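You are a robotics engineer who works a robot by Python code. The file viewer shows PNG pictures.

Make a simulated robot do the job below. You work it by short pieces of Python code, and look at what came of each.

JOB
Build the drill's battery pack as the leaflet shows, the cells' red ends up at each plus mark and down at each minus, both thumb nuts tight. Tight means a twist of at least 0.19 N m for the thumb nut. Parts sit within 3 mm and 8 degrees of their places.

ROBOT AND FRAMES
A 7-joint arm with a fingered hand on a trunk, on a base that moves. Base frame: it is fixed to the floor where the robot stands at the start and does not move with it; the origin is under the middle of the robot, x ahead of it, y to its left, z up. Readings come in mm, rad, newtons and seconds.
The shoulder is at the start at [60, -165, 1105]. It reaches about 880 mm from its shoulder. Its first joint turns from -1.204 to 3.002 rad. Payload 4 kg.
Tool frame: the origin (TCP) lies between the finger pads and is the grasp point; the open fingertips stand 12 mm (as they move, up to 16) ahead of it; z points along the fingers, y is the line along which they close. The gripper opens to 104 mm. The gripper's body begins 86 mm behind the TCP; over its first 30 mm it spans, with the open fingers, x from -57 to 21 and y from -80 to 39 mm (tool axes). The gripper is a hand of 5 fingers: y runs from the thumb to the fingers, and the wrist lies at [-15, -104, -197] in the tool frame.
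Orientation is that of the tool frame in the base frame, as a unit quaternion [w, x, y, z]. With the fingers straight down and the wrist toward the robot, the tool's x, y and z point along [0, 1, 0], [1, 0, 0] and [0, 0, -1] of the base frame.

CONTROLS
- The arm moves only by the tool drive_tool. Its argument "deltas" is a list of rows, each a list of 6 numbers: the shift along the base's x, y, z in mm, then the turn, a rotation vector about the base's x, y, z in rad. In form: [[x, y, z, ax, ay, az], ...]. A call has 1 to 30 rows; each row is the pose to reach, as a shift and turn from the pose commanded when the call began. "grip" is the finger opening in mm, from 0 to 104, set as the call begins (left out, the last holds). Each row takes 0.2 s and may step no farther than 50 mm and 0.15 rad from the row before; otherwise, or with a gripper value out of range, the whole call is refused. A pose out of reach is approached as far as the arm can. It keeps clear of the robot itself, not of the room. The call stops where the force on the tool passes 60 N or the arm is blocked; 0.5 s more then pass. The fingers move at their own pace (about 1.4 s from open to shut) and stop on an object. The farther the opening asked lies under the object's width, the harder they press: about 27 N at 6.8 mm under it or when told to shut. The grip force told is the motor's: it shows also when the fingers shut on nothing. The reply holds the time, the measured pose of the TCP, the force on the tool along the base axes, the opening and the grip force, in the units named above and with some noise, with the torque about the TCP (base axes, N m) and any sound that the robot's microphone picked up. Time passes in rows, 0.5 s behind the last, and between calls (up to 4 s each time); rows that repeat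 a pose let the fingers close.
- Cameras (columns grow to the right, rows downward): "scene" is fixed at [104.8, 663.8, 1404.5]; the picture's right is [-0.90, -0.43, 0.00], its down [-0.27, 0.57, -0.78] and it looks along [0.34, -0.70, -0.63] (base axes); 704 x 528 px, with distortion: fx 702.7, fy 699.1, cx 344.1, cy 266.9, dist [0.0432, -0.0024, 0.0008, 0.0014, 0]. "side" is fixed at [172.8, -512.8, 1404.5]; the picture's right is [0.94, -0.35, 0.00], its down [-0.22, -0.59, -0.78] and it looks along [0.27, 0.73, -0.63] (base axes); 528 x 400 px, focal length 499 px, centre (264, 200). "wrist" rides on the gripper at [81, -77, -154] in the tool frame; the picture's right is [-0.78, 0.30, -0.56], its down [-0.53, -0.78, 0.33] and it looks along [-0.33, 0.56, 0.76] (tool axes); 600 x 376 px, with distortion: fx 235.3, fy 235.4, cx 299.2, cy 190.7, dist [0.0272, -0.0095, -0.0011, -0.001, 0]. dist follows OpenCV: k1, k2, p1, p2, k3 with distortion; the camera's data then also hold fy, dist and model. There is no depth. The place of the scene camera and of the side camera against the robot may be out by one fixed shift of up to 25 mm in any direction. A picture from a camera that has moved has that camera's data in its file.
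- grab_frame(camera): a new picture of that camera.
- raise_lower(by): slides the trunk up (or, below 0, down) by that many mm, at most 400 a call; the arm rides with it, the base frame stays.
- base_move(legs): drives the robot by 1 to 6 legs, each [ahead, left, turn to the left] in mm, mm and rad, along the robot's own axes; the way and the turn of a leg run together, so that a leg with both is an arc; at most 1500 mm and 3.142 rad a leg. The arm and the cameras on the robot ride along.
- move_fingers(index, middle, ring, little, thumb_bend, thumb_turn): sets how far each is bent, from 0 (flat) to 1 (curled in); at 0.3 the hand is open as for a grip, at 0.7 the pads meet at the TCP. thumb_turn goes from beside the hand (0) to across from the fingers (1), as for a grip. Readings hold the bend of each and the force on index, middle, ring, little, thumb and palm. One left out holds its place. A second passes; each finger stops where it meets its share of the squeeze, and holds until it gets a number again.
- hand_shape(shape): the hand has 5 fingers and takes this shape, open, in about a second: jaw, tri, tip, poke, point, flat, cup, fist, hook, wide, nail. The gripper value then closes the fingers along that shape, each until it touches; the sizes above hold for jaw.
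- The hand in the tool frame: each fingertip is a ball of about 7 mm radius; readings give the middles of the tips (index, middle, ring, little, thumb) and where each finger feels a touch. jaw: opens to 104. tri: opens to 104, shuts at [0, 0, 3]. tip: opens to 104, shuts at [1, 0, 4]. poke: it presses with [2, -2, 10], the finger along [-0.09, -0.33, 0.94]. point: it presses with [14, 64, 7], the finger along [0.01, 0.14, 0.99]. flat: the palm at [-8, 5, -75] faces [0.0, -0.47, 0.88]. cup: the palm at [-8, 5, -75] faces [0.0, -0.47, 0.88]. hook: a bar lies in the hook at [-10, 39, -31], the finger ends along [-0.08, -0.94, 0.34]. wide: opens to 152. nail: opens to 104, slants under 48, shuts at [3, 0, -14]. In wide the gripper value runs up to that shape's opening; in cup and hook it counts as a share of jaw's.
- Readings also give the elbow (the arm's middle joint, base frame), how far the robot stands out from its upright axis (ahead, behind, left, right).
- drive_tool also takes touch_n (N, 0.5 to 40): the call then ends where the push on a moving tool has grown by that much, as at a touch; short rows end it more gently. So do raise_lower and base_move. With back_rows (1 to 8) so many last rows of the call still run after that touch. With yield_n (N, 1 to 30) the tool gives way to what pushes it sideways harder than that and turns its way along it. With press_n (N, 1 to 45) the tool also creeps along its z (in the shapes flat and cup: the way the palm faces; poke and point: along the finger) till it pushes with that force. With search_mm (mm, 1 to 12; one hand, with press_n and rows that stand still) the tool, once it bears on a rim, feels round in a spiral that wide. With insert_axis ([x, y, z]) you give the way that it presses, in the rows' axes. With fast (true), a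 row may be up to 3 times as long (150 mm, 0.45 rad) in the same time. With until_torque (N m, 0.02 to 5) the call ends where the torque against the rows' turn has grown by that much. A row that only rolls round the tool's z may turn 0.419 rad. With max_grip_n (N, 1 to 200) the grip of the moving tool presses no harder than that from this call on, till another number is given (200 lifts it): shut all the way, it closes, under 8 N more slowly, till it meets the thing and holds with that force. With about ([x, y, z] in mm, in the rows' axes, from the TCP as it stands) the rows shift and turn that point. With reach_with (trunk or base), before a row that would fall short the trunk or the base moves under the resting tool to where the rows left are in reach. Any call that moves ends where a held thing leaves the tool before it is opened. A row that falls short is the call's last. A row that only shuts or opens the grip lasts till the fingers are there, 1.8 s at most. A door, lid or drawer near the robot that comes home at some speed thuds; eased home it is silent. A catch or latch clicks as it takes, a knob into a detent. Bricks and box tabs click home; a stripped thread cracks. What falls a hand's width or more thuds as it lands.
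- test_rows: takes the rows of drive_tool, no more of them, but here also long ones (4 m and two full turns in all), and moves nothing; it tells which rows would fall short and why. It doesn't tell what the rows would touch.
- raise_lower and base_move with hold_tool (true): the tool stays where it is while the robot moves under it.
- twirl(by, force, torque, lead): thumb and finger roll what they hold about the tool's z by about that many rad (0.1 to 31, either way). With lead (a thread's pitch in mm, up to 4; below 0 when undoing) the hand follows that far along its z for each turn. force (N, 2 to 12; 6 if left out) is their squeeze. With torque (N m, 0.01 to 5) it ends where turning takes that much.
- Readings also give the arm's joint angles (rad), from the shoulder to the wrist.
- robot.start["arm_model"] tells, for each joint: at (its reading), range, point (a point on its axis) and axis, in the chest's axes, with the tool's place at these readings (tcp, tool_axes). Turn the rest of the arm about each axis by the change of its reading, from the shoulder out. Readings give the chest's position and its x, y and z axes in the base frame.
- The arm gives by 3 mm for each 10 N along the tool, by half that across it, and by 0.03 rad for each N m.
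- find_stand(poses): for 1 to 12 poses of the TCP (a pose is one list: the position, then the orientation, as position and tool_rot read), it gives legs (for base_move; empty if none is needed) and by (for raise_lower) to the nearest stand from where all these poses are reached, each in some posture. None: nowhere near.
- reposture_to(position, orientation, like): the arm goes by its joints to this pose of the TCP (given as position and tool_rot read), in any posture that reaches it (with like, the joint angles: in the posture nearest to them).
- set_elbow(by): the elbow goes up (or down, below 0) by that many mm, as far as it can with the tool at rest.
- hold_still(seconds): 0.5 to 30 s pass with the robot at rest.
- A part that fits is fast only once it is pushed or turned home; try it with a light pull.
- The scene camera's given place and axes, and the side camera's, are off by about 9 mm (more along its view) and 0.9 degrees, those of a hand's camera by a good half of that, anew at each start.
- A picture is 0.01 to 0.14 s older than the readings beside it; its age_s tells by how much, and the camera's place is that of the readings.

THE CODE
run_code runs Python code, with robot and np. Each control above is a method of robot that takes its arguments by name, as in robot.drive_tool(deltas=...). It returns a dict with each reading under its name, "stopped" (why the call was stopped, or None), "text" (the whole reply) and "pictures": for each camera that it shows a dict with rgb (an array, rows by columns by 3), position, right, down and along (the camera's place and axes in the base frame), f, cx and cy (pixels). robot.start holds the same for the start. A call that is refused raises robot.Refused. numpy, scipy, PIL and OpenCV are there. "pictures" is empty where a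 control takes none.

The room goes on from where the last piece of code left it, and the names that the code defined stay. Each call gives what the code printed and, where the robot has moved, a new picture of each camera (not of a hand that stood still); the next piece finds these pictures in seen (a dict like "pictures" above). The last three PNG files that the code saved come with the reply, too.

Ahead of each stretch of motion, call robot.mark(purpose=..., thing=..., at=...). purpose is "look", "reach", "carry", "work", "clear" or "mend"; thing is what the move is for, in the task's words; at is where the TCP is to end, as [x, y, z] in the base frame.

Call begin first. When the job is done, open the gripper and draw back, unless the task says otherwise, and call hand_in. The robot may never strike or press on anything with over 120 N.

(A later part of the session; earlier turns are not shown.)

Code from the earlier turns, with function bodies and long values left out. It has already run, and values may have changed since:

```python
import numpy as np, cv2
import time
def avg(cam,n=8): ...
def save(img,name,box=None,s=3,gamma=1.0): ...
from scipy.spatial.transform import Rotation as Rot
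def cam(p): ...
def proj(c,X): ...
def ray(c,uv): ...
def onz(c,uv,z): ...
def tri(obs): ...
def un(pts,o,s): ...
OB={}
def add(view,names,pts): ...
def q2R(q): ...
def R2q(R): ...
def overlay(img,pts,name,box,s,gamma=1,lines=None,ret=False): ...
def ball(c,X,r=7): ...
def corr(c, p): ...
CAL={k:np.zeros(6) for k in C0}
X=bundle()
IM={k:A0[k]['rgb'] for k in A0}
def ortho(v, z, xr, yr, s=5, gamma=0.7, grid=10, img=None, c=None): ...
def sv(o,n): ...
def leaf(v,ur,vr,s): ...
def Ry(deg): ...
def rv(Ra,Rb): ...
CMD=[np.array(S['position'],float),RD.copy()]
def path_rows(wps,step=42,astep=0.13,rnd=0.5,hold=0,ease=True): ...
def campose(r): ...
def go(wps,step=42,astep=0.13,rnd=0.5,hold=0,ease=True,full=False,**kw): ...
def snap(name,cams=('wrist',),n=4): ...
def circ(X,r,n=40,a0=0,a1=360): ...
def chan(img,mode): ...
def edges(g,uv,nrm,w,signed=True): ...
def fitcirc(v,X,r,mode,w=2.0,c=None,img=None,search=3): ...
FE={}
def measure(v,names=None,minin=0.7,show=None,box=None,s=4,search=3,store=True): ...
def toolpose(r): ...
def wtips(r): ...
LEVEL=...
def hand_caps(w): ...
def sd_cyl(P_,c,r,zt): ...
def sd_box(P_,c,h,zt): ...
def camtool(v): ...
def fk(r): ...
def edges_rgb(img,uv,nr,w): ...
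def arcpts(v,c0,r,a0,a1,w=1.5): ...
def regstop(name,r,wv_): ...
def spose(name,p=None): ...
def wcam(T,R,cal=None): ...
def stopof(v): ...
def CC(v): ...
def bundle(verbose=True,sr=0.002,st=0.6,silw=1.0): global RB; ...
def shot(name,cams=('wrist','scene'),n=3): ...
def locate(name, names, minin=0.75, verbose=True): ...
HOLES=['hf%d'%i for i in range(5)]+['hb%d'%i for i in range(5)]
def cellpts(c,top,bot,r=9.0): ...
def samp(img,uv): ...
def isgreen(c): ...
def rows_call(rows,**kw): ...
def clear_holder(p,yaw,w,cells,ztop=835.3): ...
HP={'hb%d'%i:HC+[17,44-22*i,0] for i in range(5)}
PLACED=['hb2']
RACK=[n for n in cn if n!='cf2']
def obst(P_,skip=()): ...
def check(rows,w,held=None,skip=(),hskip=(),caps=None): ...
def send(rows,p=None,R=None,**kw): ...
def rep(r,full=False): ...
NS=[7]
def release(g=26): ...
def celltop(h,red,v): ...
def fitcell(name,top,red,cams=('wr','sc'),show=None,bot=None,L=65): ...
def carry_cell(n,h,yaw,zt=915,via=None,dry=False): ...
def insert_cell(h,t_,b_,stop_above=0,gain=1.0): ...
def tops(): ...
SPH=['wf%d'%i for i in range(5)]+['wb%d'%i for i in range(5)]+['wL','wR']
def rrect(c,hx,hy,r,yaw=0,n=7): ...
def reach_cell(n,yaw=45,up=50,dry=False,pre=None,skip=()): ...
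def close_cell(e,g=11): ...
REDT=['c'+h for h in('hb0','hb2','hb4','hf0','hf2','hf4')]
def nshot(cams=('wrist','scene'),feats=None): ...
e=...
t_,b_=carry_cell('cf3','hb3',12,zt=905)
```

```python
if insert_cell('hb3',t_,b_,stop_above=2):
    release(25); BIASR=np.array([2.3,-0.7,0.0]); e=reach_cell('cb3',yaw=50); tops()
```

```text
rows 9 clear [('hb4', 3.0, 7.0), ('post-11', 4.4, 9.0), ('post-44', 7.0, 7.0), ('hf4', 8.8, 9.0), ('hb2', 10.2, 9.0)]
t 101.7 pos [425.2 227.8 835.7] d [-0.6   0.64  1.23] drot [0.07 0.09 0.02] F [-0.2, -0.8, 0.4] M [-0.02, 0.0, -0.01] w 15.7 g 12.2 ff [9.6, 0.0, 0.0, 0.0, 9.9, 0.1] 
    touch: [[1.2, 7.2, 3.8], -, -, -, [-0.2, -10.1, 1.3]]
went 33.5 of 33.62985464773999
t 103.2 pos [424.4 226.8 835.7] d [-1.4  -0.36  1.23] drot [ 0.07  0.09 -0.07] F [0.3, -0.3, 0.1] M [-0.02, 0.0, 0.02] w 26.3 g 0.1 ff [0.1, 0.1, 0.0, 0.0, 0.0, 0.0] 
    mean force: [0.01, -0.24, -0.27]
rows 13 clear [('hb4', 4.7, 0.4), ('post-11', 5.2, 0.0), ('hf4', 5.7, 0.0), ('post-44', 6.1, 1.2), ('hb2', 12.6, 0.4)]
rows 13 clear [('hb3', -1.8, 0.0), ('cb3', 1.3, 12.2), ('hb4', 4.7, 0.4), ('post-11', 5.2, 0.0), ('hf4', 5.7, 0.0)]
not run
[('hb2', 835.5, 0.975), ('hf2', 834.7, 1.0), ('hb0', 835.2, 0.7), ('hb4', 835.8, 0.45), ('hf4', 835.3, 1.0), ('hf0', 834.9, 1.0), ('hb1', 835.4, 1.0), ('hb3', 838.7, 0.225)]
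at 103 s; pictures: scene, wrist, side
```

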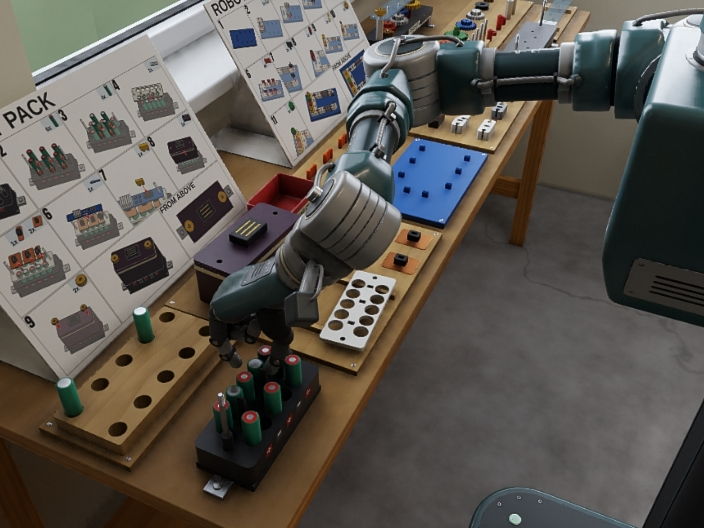

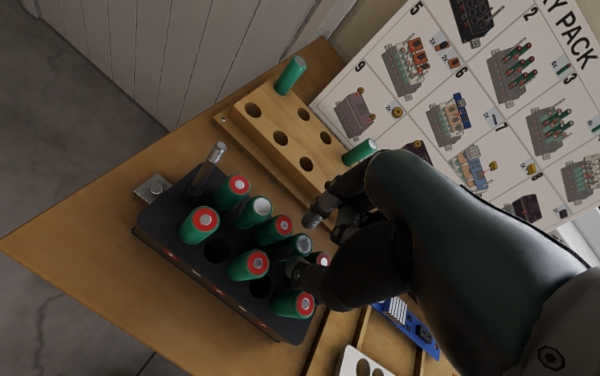

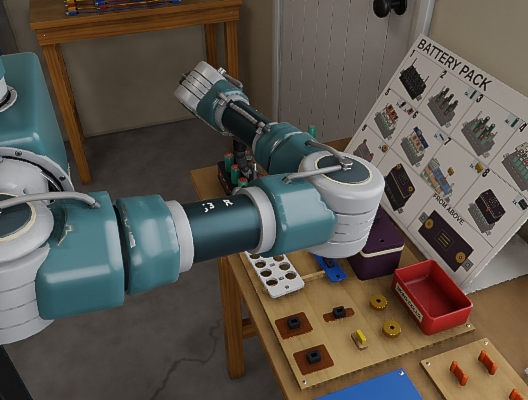

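```python
CB=np.array([2.0,-0.3,0.0])
def check(rows,w,held=None,skip=(),hskip=(),caps=None):
    pts,rad=(caps or hand_caps)(w); worst={}
    R_=np.vstack([np.zeros(6),rows]); tt=np.arange(0,len(R_)-1+1e-6,0.2)
    for t in tt:
        row=np.array([np.interp(t,np.arange(len(R_)),R_[:,i]) for i in range(6)])
        T=CMD[0]-CB+row[:3]; R=Rot.from_rotvec(row[3:]).as_matrix()@CMD[1]
        for k,d in obst(pts@R.T+T,skip).items():
            m_=(d-rad).min()
            if m_<worst.get(k,(1e9,))[0]: worst[k]=(round(m_,1),round(t,1))
        if held is not None:
            for k,d in obst(held@R.T+T,hskip).items():
                m_=d.min()
                if m_<worst.get('held-'+k,(1e9,))[0]: worst['held-'+k]=(round(m_,1),round(t,1))
    w_=sorted(worst.items(),key=lambda kv:kv[1][0]); print('rows',len(rows),'clear',[(k,float(a),float(b)) for k,(a,b) in w_[:5]]); return w_[0][1][0]
e=reach_cell('cb3',yaw=50); tops()
if e is not None and abs(e[0]-0.4)<2.5 and abs(e[1])<2.5:
    close_cell(e,12); BIASH=np.array([1.2,0,0.3])
    t_,b_=carry_cell('cb3','hf3',80,zt=925)
```

```text
rows 13 clear [('hf4', 4.7, 0.0), ('post-11', 5.1, 0.0), ('hb4', 6.3, 0.4), ('post-44', 6.4, 1.2), ('hb2', 10.8, 0.0)]
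rows 13 clear [('hb3', 0.0, 0.0), ('cb3', 2.2, 13.0), ('hf4', 4.7, 0.0), ('post-11', 5.1, 0.0), ('hb4', 6.3, 0.4)]
t 106.3 pos [590.4 210.1 830.8] d [-1.32 -1.27 -1.  ] drot [ 0.11 -0.04  0.12] F [-0.2, -0.3, 0.9] M [0.0, -0.01, -0.01] w 26.4 g 0.0 ff [0.0, 0.1, 0.0, 0.0, 0.1, 0.0] 
too few features
cell in tool [ 1.28  1.07 -2.78]
[('hb2', 835.5, 1.0), ('hf2', 834.6, 0.95), ('hb0', 835.3, 0.7), ('hb4', 835.2, 1.0), ('hf4', 835.3, 1.0), ('hf0', 834.9, 1.0), ('hb1', 835.3, 0.9), ('hb3', 834.9, 0.9)]
t 107.8 pos [590.4 210.  830.7] d [-1.32 -1.37 -1.1 ] drot [ 0.11 -0.04  0.12] F [0.0, -0.7, -0.6] M [-0.03, 0.01, -0.01] w 12.3 g 13.0 ff [11.7, 0.0, 0.0, 0.0, 11.8, 0.0] 
    mean force: [0.0, -0.12, 0.12]
    touch: [[0.7, 8.3, 3.4], -, -, -, [-0.6, -10.2, 2.7]]
[1.1, 12.0, 4.4] [0.0, -14.7, 3.0]
rows 14 clear [('held-hf2', 3.4, 14.0), ('held-hf4', 5.1, 11.8), ('held-holder', 5.5, 14.0), ('held-post-11', 6.9, 11.4), ('held-post-44', 15.9, 11.4)]
t 111.6 pos [387.5 228.  868.7] d [-1.72 -0.49  0.6 ] drot [ 0.02  0.23 -0.33] F [-0.2, -0.2, 0.1] M [-0.01, 0.03, -0.01] w 12.0 g 12.6 ff [11.6, 0.0, 0.0, 0.0, 11.6, 0.0] 
    touch: [[1.1, 7.4, 3.6], -, -, -, [-0.3, -9.9, 3.4]]
p24 n 4 rms 0.05 true [387.52 228.73 867.82] true-cmd [-1.7   0.24 -0.28] [ 0.03  0.24 -0.31] true-read [ 0.02  0.73 -0.88]
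cell top [387.09 228.44 871.29] bot [386.83 228.54 806.29] dr [0.25 0.22] n [44, 35] ['p24sc']
in tool [ 0.39 -0.36 -3.47] [ 0.39 -0.29 61.53] bottom off [ 0.79 -0.59 -6.02] top off [  0.53  -0.49 -71.02]
at 112 s; pictures: scene, wrist, side, a.png
```

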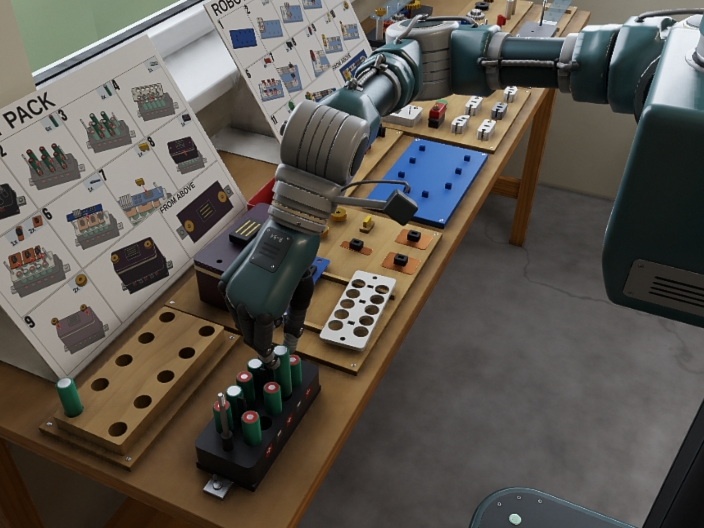

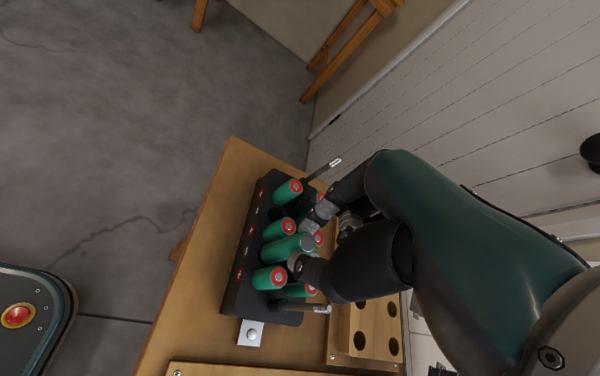

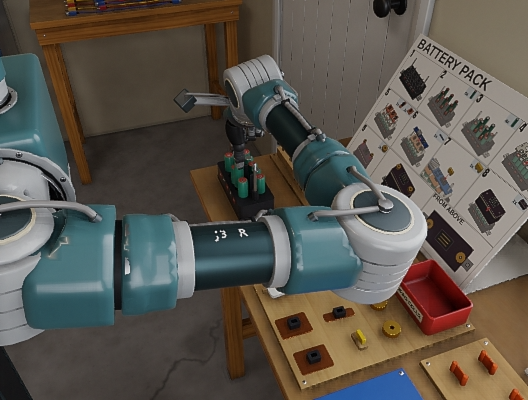

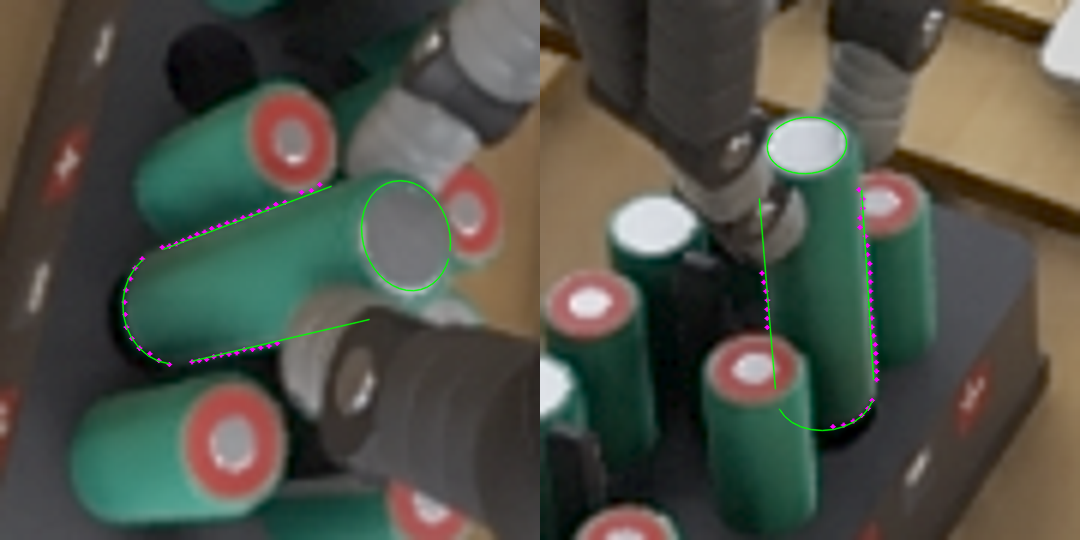

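```python
if insert_cell('hf3',t_,b_,stop_above=16.5):
    release(26); p=CMD[0].copy()
    e=reach_cell('cb0',yaw=55,pre=[([p[0],p[1],880],CMD[1],18),([p[0]+25,p[1]+8,895],CMD[1],30),([470,268,895],Ry(72),40)]); tops()
    if e is not None:
        v='p%dwr'%(NS[0]-1); f=fitcirc(v,X['cb0'],*FE['cb0']); print(f['uv'],f['sh'],f['inl'])
```

```text
rows 6 clear [('hf4', 1.7, 6.0), ('hf2', 2.4, 6.0), ('post-11', 4.2, 6.0), ('post-44', 7.4, 6.0), ('sR', 11.8, 6.0)]
t 113.0 pos [389.5 229.1 849.4] d [-0.38  1.15  0.89] drot [-0.08  0.35 -0.21] F [-0.3, 0.0, -0.3] M [-0.02, 0.03, 0.01] w 12.0 g 11.8 ff [11.7, 0.1, 0.0, 0.0, 11.6, 0.0] 
    touch: [[1.2, 7.6, 4.3], -, -, -, [0.2, -9.6, 3.1]]
went 19.300000000000068 of 19.58838090503741
t 114.5 pos [389.1 229.  849.3] d [-0.78  1.05  0.79] drot [ 0.03  0.34 -0.21] F [-0.6, -0.2, 0.0] M [-0.02, -0.01, 0.0] w 24.8 g 0.1 ff [0.0, 0.0, 0.0, 0.1, 0.0, 0.1] 
    mean force: [-0.27, 0.11, 0.05]
rows 12 clear [('hf4', 1.7, 0.0), ('hf2', 2.4, 0.0), ('post-11', 5.1, 0.0), ('post-44', 7.4, 0.0), ('sR', 11.8, 0.0)]
rows 12 clear [('hf4', 1.7, 0.0), ('cb0', 2.2, 11.2), ('hf2', 2.4, 0.0), ('post-11', 5.1, 0.0), ('hf3', 5.9, 0.0)]
t 117.4 pos [590.6 338.4 832.5] d [-0.91  1.46  0.7 ] drot [-0.04  0.25  0.09] F [0.2, 0.2, -0.7] M [-0.01, 0.02, 0.0] w 24.9 g 0.1 ff [0.0, 0.0, 0.0, 0.0, 0.0, 0.0] 
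too few features
cell in tool [ 0.53 -1.44 -2.48]
[('hb2', 835.4, 1.0), ('hf2', 834.7, 1.0), ('hb0', 835.2, 0.725), ('hb4', 835.2, 1.0), ('hf4', 835.3, 1.0), ('hf0', 834.9, 1.0), ('hb1', 835.4, 0.975), ('hb3', 835.0, 0.95), ('hf3', 835.4, 0.9)]
[306.61 243.84] [0.59 0.77] 0.625
at 117 s; pictures: scene, wrist, side
```

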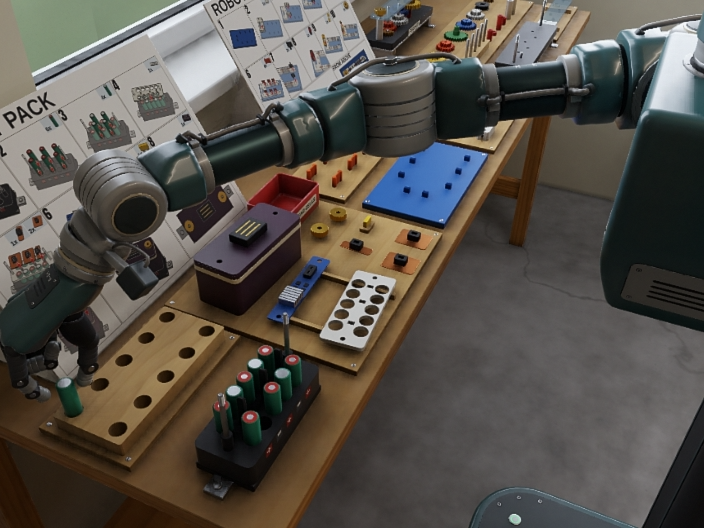

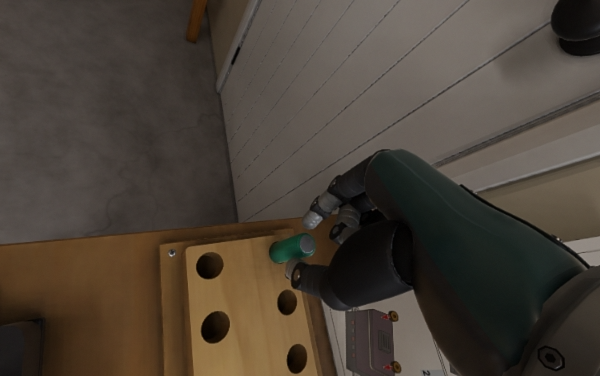

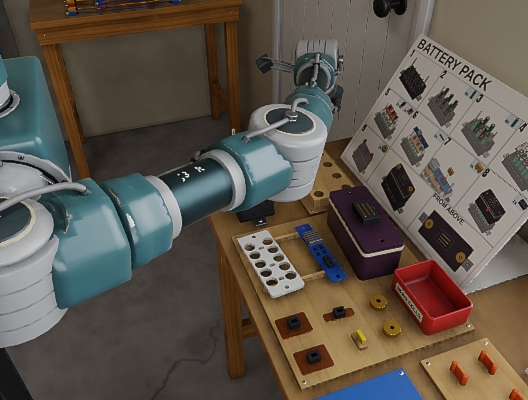

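```python
close_cell(np.array([0.1,-1.75,-2.5]),12)
t_,b_=carry_cell('cb0','hf1',82,zt=925,via=[[450,278,931]])
```

```text
t 118.8 pos [587.8 335.3 833.1] d [-2.84  0.13  1.3 ] drot [0.07 0.22 0.2 ] F [0.3, -0.3, 0.7] M [0.02, 0.0, -0.03] w 24.9 g 0.1 ff [0.0, 0.0, 0.0, 0.1, 0.0, 0.1] 
t 120.2 pos [588.9 335.4 831.7] d [-1.74  0.23 -0.1 ] drot [0.1  0.33 0.09] F [-0.1, 0.1, -0.2] M [0.01, 0.0, -0.01] w 14.3 g 12.1 ff [11.1, 0.0, 0.0, 0.0, 10.8, 0.1] 
    mean force: [-0.14, 0.06, 0.36]
    touch: [[0.7, 8.8, 4.2], -, -, -, [-1.2, -8.6, 3.2]]
[0.0, 14.2, 4.2] [0.3, -14.1, 2.3]
rows 15 clear [('held-hf0', 3.2, 12.8), ('held-hf2', 5.0, 13.0), ('held-holder', 5.5, 15.0), ('held-post33', 6.8, 12.4), ('sL', 12.2, 15.0)]
t 124.5 pos [389.  272.1 868. ] d [-0.2 -0.4 -0.1] drot [ 0.    0.   -0.15] F [0.5, 0.1, 0.5] M [0.04, 0.02, 0.0] w 14.3 g 12.4 ff [10.9, 0.1, 0.0, 0.0, 10.9, 0.0] 
    touch: [[1.4, 9.0, 3.9], -, -, -, [-0.8, -9.1, 2.9]]
p26 n 4 rms 0.04 true [388.16 272.5  867.98] true-cmd [-1.04 -0.   -0.12] [-0.02  0.01 -0.15] true-read [-0.84  0.4  -0.02]
cell top [388.35 273.41 871.26] bot [388.51 273.02 806.26] dr [0.24 0.19] n [44, 30] ['p26wr', 'p26sc']
in tool [-0.05  0.92 -3.28] [-0.27  0.58 61.72] bottom off [-0.88 -1.07 -5.99] top off [ -0.72  -1.46 -70.99]
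at 124 s; pictures: scene, wrist, side, a.png
```

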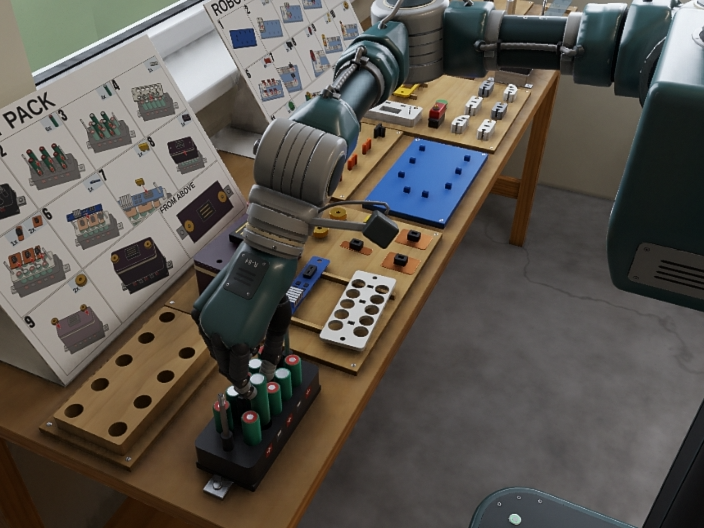

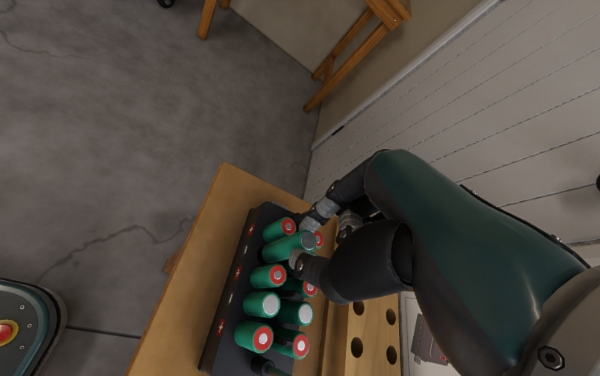

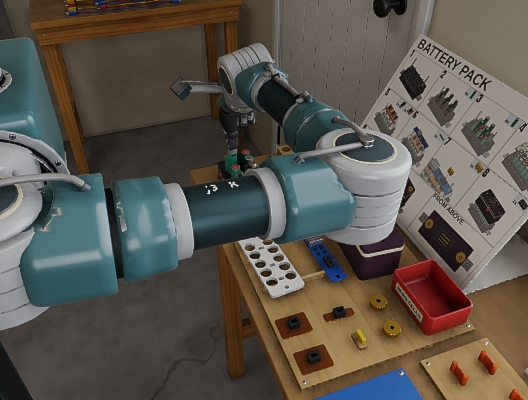

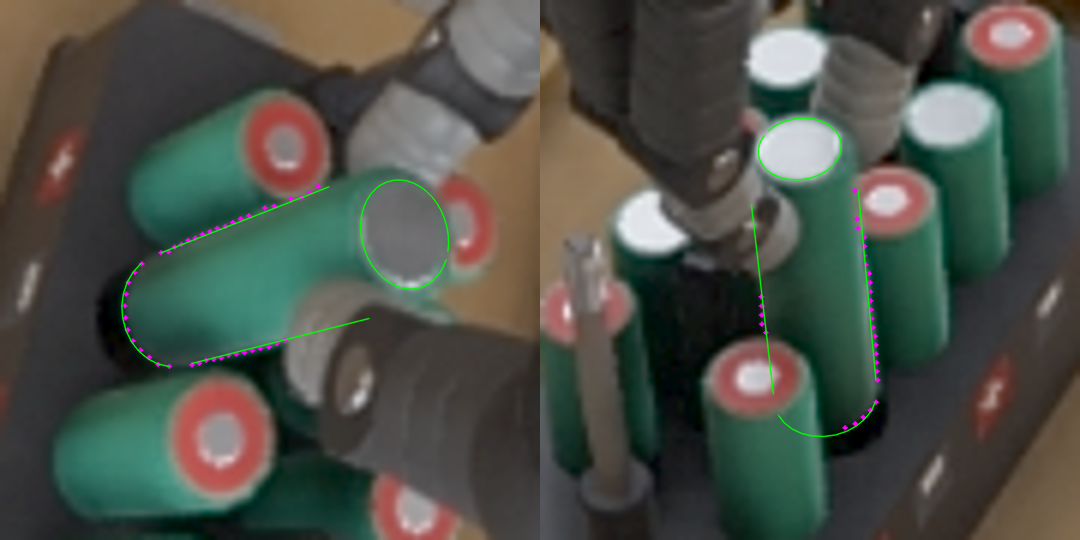

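```python
if insert_cell('hf1',t_,b_,stop_above=16.5):
    release(26)
for n in SPH+['bL','bR','covL','covR','nut1','nut2']: print(n,X[n])
save(IM['scene'],'a.png',(255,245,405,360),9,0.8)
save(IM['side'],'b.png',(228,215,358,305),10,0.8)
```

```text
rows 6 clear [('hf2', 1.7, 6.0), ('hf0', 2.4, 6.0), ('sL', 3.5, 6.0), ('post33', 6.0, 6.0), ('hf3', 13.3, 6.0)]
t 126.2 pos [388.  271.3 848.4] d [-0.41  0.07 -0.14] drot [ 0.    0.   -0.15] F [0.8, 0.2, 0.7] M [-0.02, 0.0, -0.01] w 13.7 g 12.3 ff [10.6, 0.0, 0.0, 0.1, 10.7, 0.1] 
    touch: [[0.5, 8.9, 3.8], -, -, -, [-0.8, -9.3, 2.9]]
went 19.600000000000023 of 19.56227391551647
t 127.7 pos [387.7 271.5 848.3] d [-0.71  0.27 -0.24] drot [ 0.    0.   -0.15] F [-0.8, -0.4, 1.0] M [0.0, 0.05, 0.0] w 25.4 g 0.0 ff [0.1, 0.0, 0.0, 0.0, 0.0, 0.0] 
    mean force: [0.16, 0.07, -0.17]
wf0 [358.07  83.18 784.17]
wf1 [359.97  61.38 784.14]
wf2 [362.03  39.5  784.15]
wf3 [363.96  17.61 784.16]
wf4 [365.94  -4.25 784.1 ]
wb0 [392.    86.2  784.14]
wb1 [393.94  64.38 784.17]
wb2 [395.87  42.57 784.16]
wb3 [397.83  20.69 784.15]
wb4 [399.62  -1.33 784.16]
wL [373.24 104.6  784.22]
wR [384.57 -22.65 784.12]
bL [467.02  99.84 780.22]
bR [472.7  -27.61 781.07]
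covL [552.55  96.91 840.21]
covR [542.92 -30.78 840.02]
nut1 [507.46 -96.62 782.95]
nut2 [ 500.71 -147.12  782.89]
at 128 s; pictures: scene, wrist, side, a.png, b.png
```

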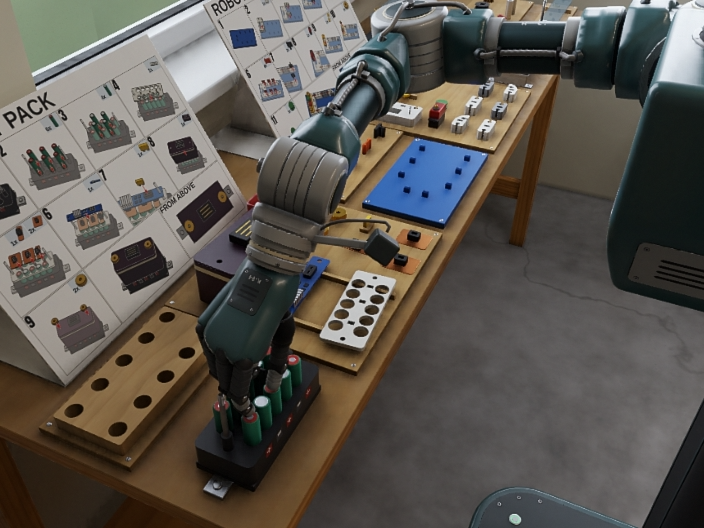

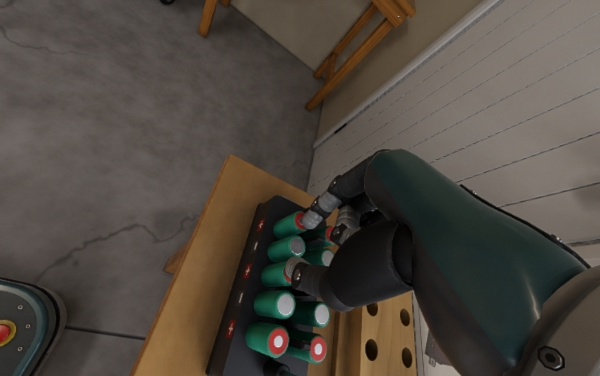

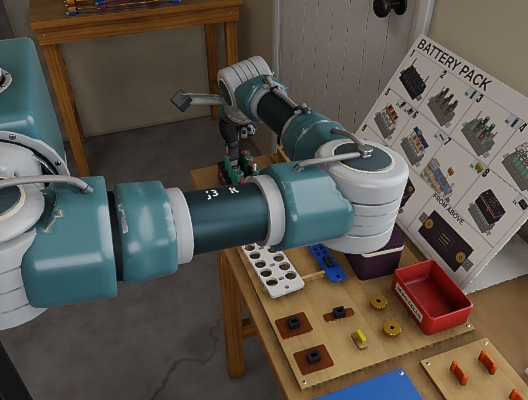

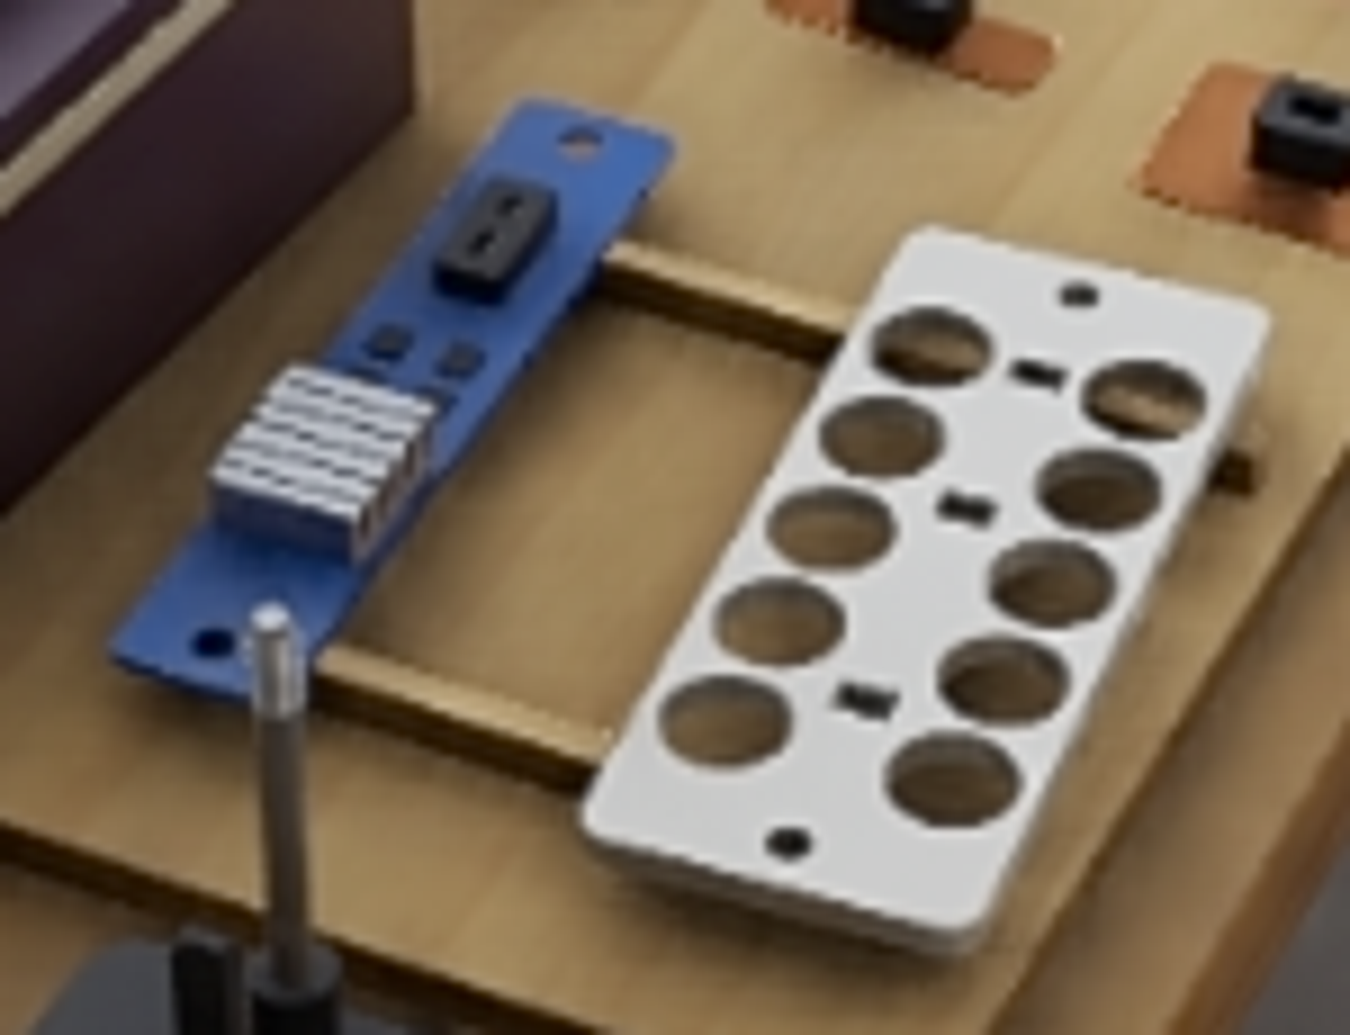

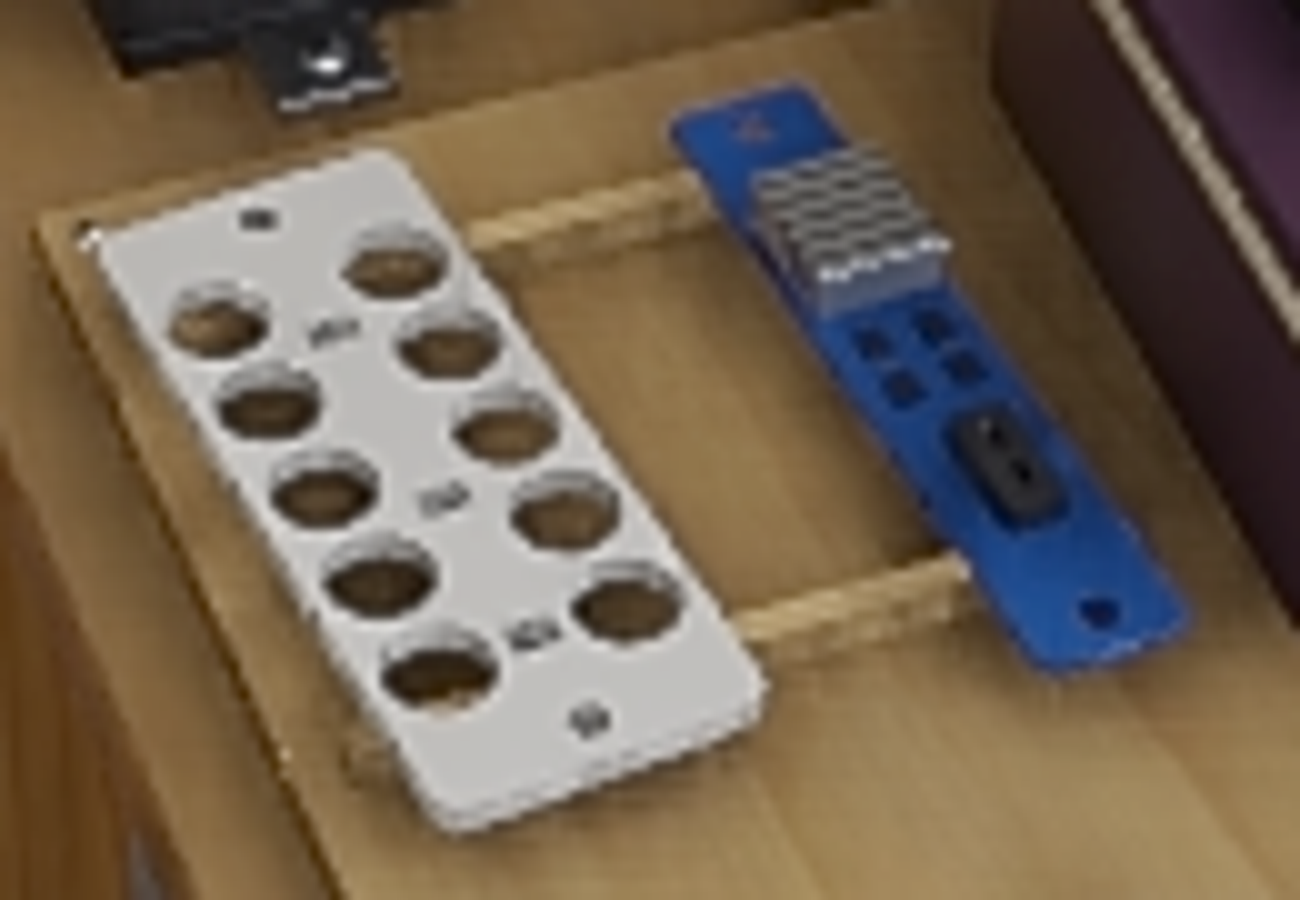

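```python
P_=np.array([X[n] for n in SPH[:10]]); SC=P_.mean(0); u=np.linalg.svd(P_-SC)[2][0]; u*=np.sign(u[1]); SYAW=np.degrees(np.arctan2(-u[0],u[1])); print(SC,SYAW)
p=CMD[0].copy()
wps=[([p[0],p[1],895],CMD[1],18),([p[0]-8,p[1]-25,910],CMD[1],30),([378,150,905],Ry(40),42),([SC[0]+1.5,SC[1]+12,862],Ry(SYAW+3),40),([SC[0]+1.5,SC[1],830],Ry(SYAW),25)]
rows,_,_=path_rows(wps); cl=check(rows,26)
robot.mark(purpose='reach',thing='white spacer plate',at=[float(SC[0]),float(SC[1]),784.5])
if cl>1:
    r=send(rows); r=robot.hand_shape(shape='tri'); rep(r,True)
    s_,T,R=nshot(('wrist','scene','side'),feats=SPH+REDT+['covL','covR','nut1']); tops()
```

```text
[378.92  40.99 784.15] 5.072172785222179
rows 16 clear [('hf2', 1.7, 0.0), ('hf0', 2.4, 0.0), ('sL', 3.5, 0.2), ('post33', 6.6, 0.0), ('hf1', 6.6, 0.0)]
t 131.3 pos [377.3  41.1 830. ] d [-3.12  0.11  0.  ] drot [-0.09  0.24  0.03] F [0.1, -0.5, 0.6] M [-0.01, 0.04, -0.01] w 25.4 g 0.1 ff [0.0, 0.1, 0.0, 0.0, 0.0, 0.0] 
t 132.2 pos [377.3  41.2 829.9] d [-3.12  0.21 -0.1 ] drot [-0.17  0.15  0.03] F [-1.0, 0.4, -0.2] M [0.02, -0.01, 0.0] w 100.7 g 0.1 ff [0.0, 0.0, 0.0, 0.0, 0.1, 0.0] 
    time: 132.2
    position: [377.3, 41.2, 829.9]
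    tool_rot: [0.0, 0.675, 0.738, -0.002]
    wrist_force: [-1.0, 0.4, -0.2]
    moment: [0.02, -0.01, 0.0]
    width: 100.7
    grip_force: 0.1
    shape: tri
    bend: [0.31, 0.33, 0.95, 0.96, 0.33, 0.98]
    finger forces: [0.0, 0.0, 0.0, 0.0, 0.1, 0.0]
    fingertips: [[8.2, 57.1, 4.1], [-9.2, 54.7, 4.3], [-24.6, -6.3, -56.2], [-36.6, -8.0, -62.0], [0.0, -58.9, 2.0]]
    joint angles: [1.414, 0.417, -1.735, 2.347, 0.689, -1.696, 1.84]
    elbow: [374.7, -285.7, 1055.2]
    trunk travel left (down, up): [-603.0, 307.0]
    robot x, y, heading: [-1.7, 1.8, 0.002]
    stands out: [455.0, 240.0, 240.0, 354.0]
    chest position: [2.0, -1.9, 1105.2]
    chest axes: [[1.0, 0.0, -0.0023], [0.0, 1.0, 0.0015], [0.0023, -0.0015, 1.0]]
p27 n 12 rms 0.08 true [377.58  42.58 830.36] true-cmd [-2.84  1.59  0.36] [-0.08  0.26 -0.04] true-read [0.28 1.38 0.46]
[('hb2', 835.4, 0.925), ('hf2', 834.7, 1.0), ('hb0', 835.2, 0.7), ('hb4', 835.2, 1.0), ('hf4', 835.3, 1.0), ('hf0', 834.9, 1.0), ('hb1', 835.3, 0.975), ('hb3', 835.0, 0.925), ('hf3', 835.4, 0.95), ('hf1', 835.7, 0.975)]
at 132 s; pictures: scene, wrist, side
```

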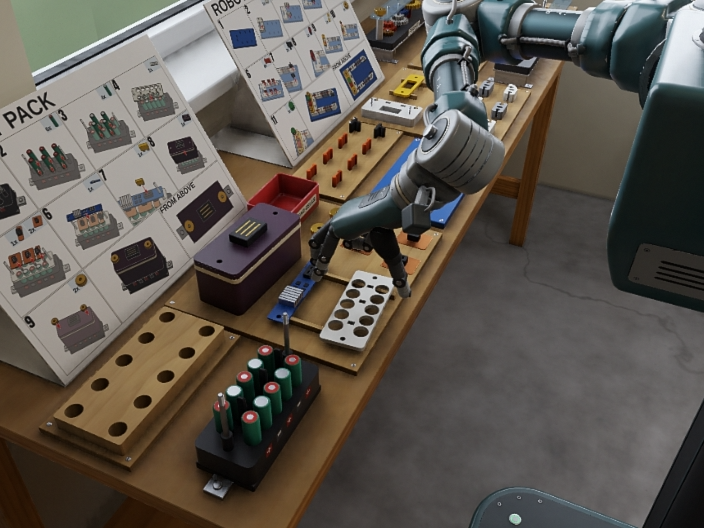

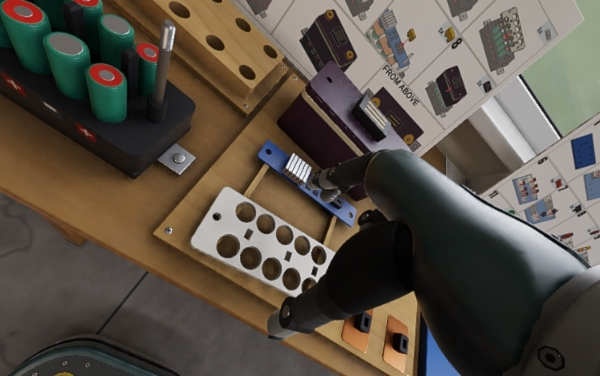

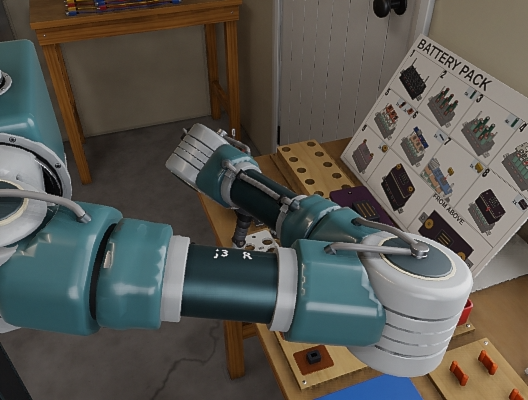

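```python
for n in REDT:
    f=fitcirc('p27sc',X[n],*FE[n])
    if f and f['inl']>0.85: OB[n]['p27sc']=f['uv']
LEVEL.append(REDT)
t=time.time(); bundle(verbose=False); print(time.time()-t,CAL)
HC=np.mean([X[n] for n in HOLES],0); print(HC,[ (n,(X[n]-HC).round(2)) for n in HOLES])
P_=np.array([X[n] for n in SPH[:10]]); SC=P_.mean(0); u=np.linalg.svd(P_-SC)[2][0]; u*=np.sign(u[1]); SYAW=np.degrees(np.arctan2(-u[0],u[1])); print(SC,SYAW,X['wL'],X['wR'],np.linalg.norm(X['wL']-X['wR']))
def cyl_lines(c,X0,r,z0,z1):
    d=c['t'][:2]-X0[:2]; D=np.linalg.norm(d); e1=d/D; e2=np.array([-e1[1],e1[0]]); al=np.arccos(r/D)
    return [proj(c,[[*(X0[:2]+r*(np.cos(al)*e1+s*np.sin(al)*e2)),z] for z in np.linspace(z0,z1,12)]) for s in(1,-1)]
tl=[]
for v,sy in(('p2wr',64),('p3wr',64),('p10wr',64),('p17wr',64),('p6wr',-64),('p7wr',-64),('p5wr',-64),('p27wr',-64)):
    c=CC(v); S_=HC+[0,sy,0]; m_=proj(c,S_+[0,0,68])[0].astype(int)
    tl.append(overlay(IM[v],None,None,(m_[0]-25,m_[1]-25,m_[0]+25,m_[1]+25),8,0.7,cyl_lines(c,S_,2.5,820,878.5)+[proj(c,circ([S_[0],S_[1],879.8],1.8))],ret=True))
tl=[cv2.copyMakeBorder(t,0,400-t.shape[0],0,400-t.shape[1],0) for t in tl]
sv(np.vstack([np.hstack(tl[:4]),np.hstack(tl[4:])]),'a.png')
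c=CC('p27wr'); overlay(IM['p27wr'],None,'b.png',(180,175,340,305),8,0.9,[proj(c,rrect(SC,30,73,5,SYAW)),proj(c,rrect(SC-[0,0,5],30,73,5,SYAW))])
```

```text
17.93043065071106 {'scene': array([ 0.  ,  0.01, -0.  , -6.36,  6.48, -3.63]), 'side': array([-0.  , -0.01, -0.  , -4.8 ,  7.29,  9.77]), 'wrist': array([ 0.01,  0.  ,  0.01, -4.48, -3.44,  4.11])}
[404.4  249.61 800.38] [('hf0', array([-17.02,  44.01,  -0.01])), ('hf1', array([-17.03,  21.98,   0.09])), ('hf2', array([-17.02,  -0.04,   0.1 ])), ('hf3', array([-17.01, -22.04,   0.1 ])), ('hf4', array([-16.97, -44.07,   0.09])), ('hb0', array([16.97, 44.09, -0.04])), ('hb1', array([17.04, 22.09, -0.29])), ('hb2', array([17.  , -0.08, -0.02])), ('hb3', array([ 16.98, -21.99,   0.07])), ('hb4', array([ 17.05, -43.94,  -0.09]))]
[378.41  40.23 784.22] 5.019558373300692 [372.89 103.93 784.2 ] [384.02 -23.55 784.19] 127.96290496743752
at 132 s; pictures: a.png, b.png
```

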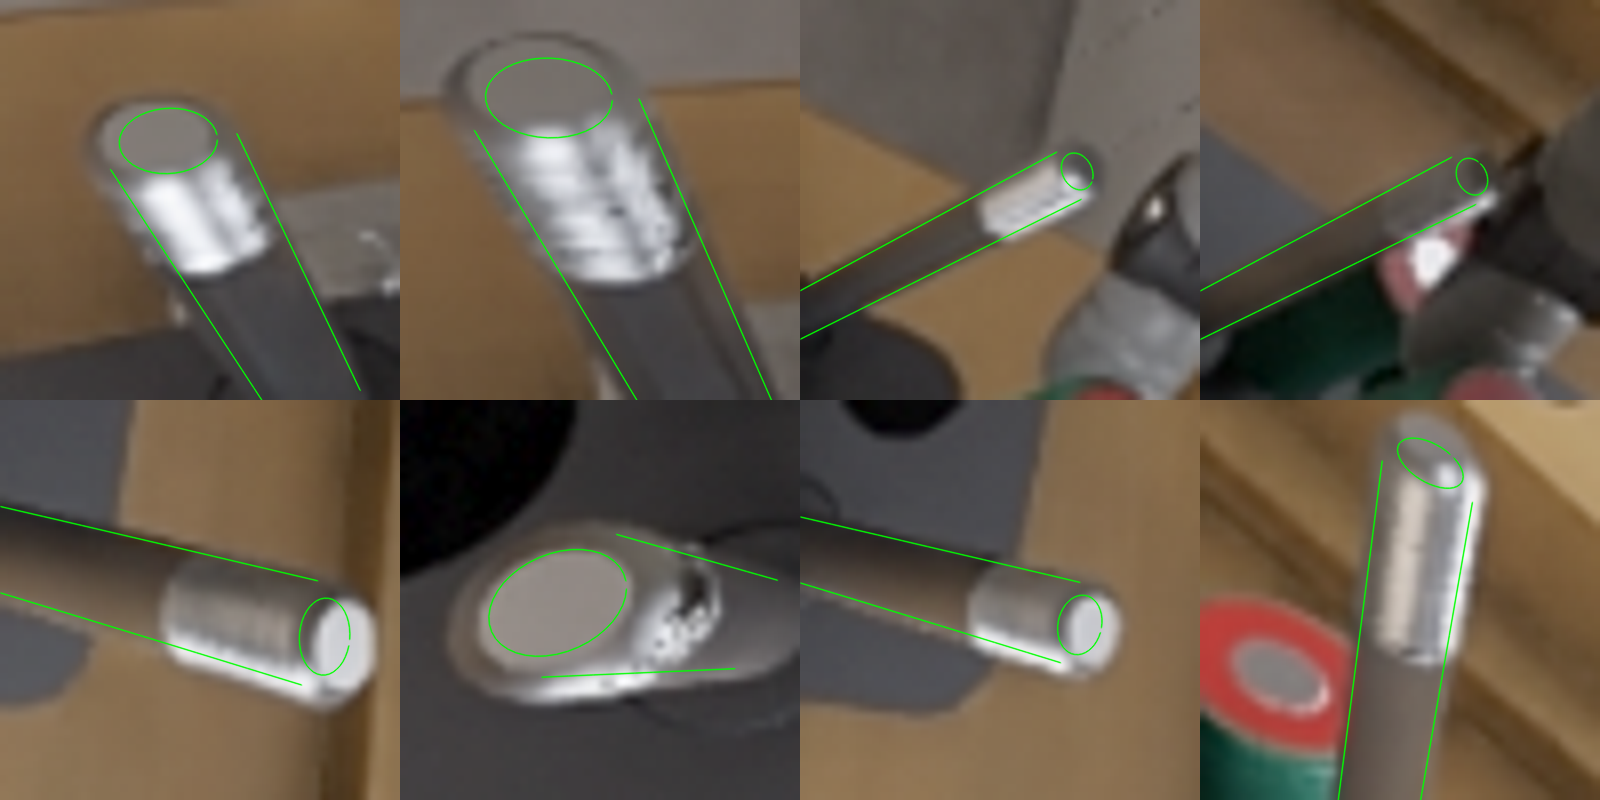

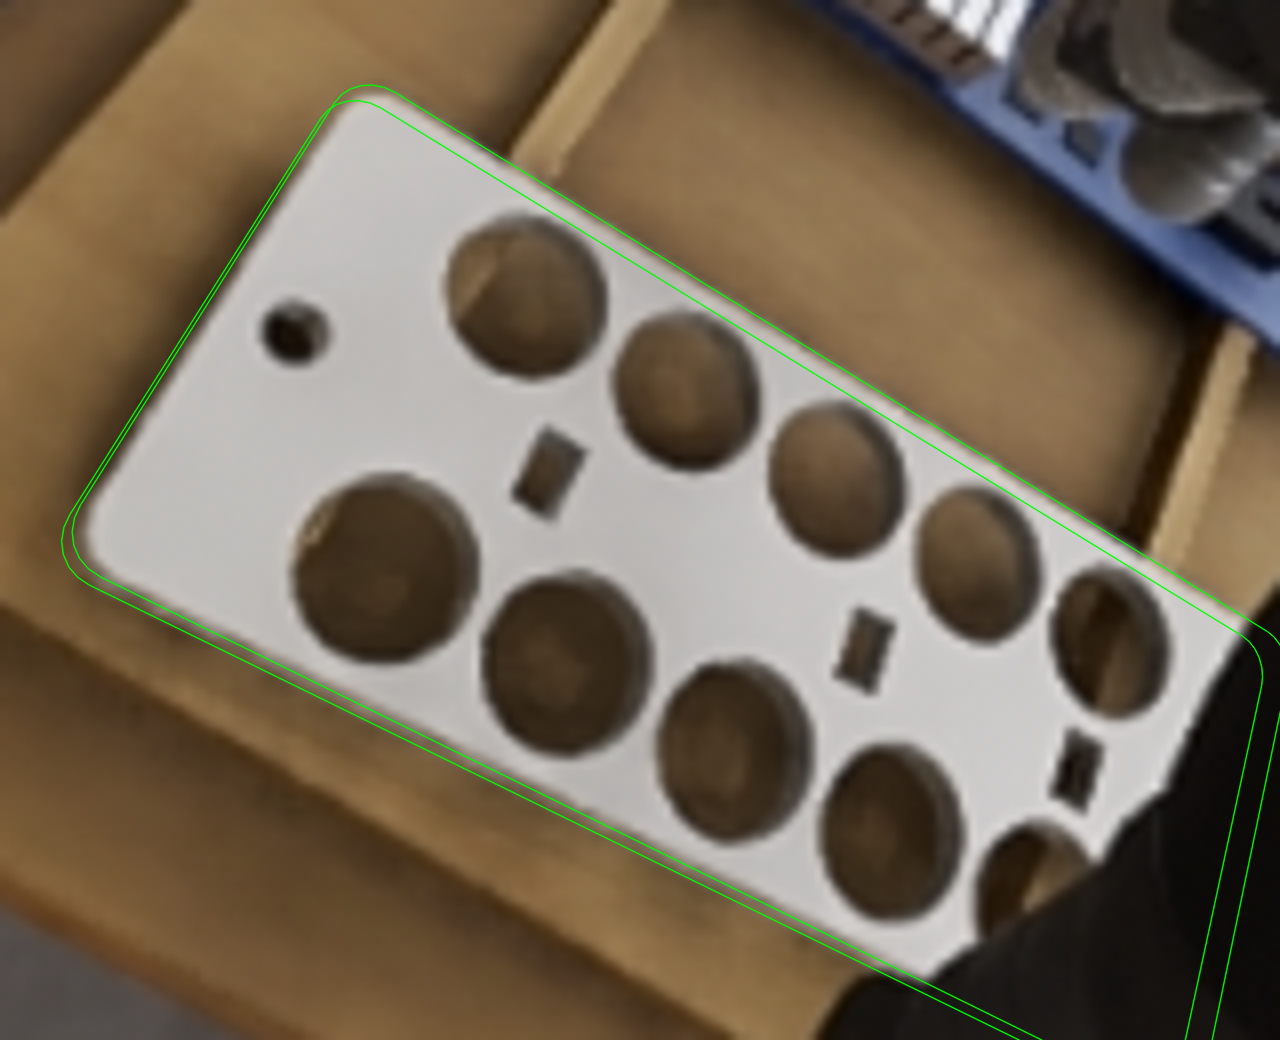

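```python
HP={'hb%d'%i:HC+[17,44-22*i,0] for i in range(5)}; HP.update({'hf%d'%i:HC+[-17,44-22*i,0] for i in range(5)})
T,R=spose('p27'); print(T,T-CMD[0],np.degrees(rv(CMD[1],R)))
d=np.array([SC[0],SC[1],784.6])-T; d[:2]+=(Ry(SYAW)@[0,0.5,0])[:2]
p=CMD[0].copy()
rows,_,_=path_rows([(p+[d[0],d[1],-18],Ry(SYAW),14),(p+d,Ry(SYAW),12)])
r=send(rows,grip=72); print(r['fingertips'])
s_,T,R=nshot(('wrist','scene'),feats=SPH+REDT+['covL','covR','nut1']); print((SC-T)@R)
```

```text
[377.55  41.83 830.2 ] [-2.88  0.84  0.2 ] [-0.14  0.19 -0.03]
t 133.6 pos [381.1  39.2 783.5] d [-0.69 -0.23 -0.9 ] drot [-0.17  0.15  0.09] F [0.6, -0.3, -0.7] M [0.01, -0.04, 0.0] w 72.2 g 0.1 ff [0.0, 0.0, 0.1, 0.0, 0.0, 0.0] 
[[8.1, 44.4, 4.2], [-9.2, 43.3, 3.5], [-24.6, -6.3, -56.2], [-36.6, -8.0, -62.0], [0.0, -44.0, 2.7]]
p28 n 10 rms 0.1 true [379.87  40.71 783.75] true-cmd [-1.92  1.28 -0.65] [-0.09  0.2   0.09] true-read [-1.23  1.51  0.25]
[-0.35 -1.49 -0.46]
at 134 s; pictures: scene, wrist, side
```

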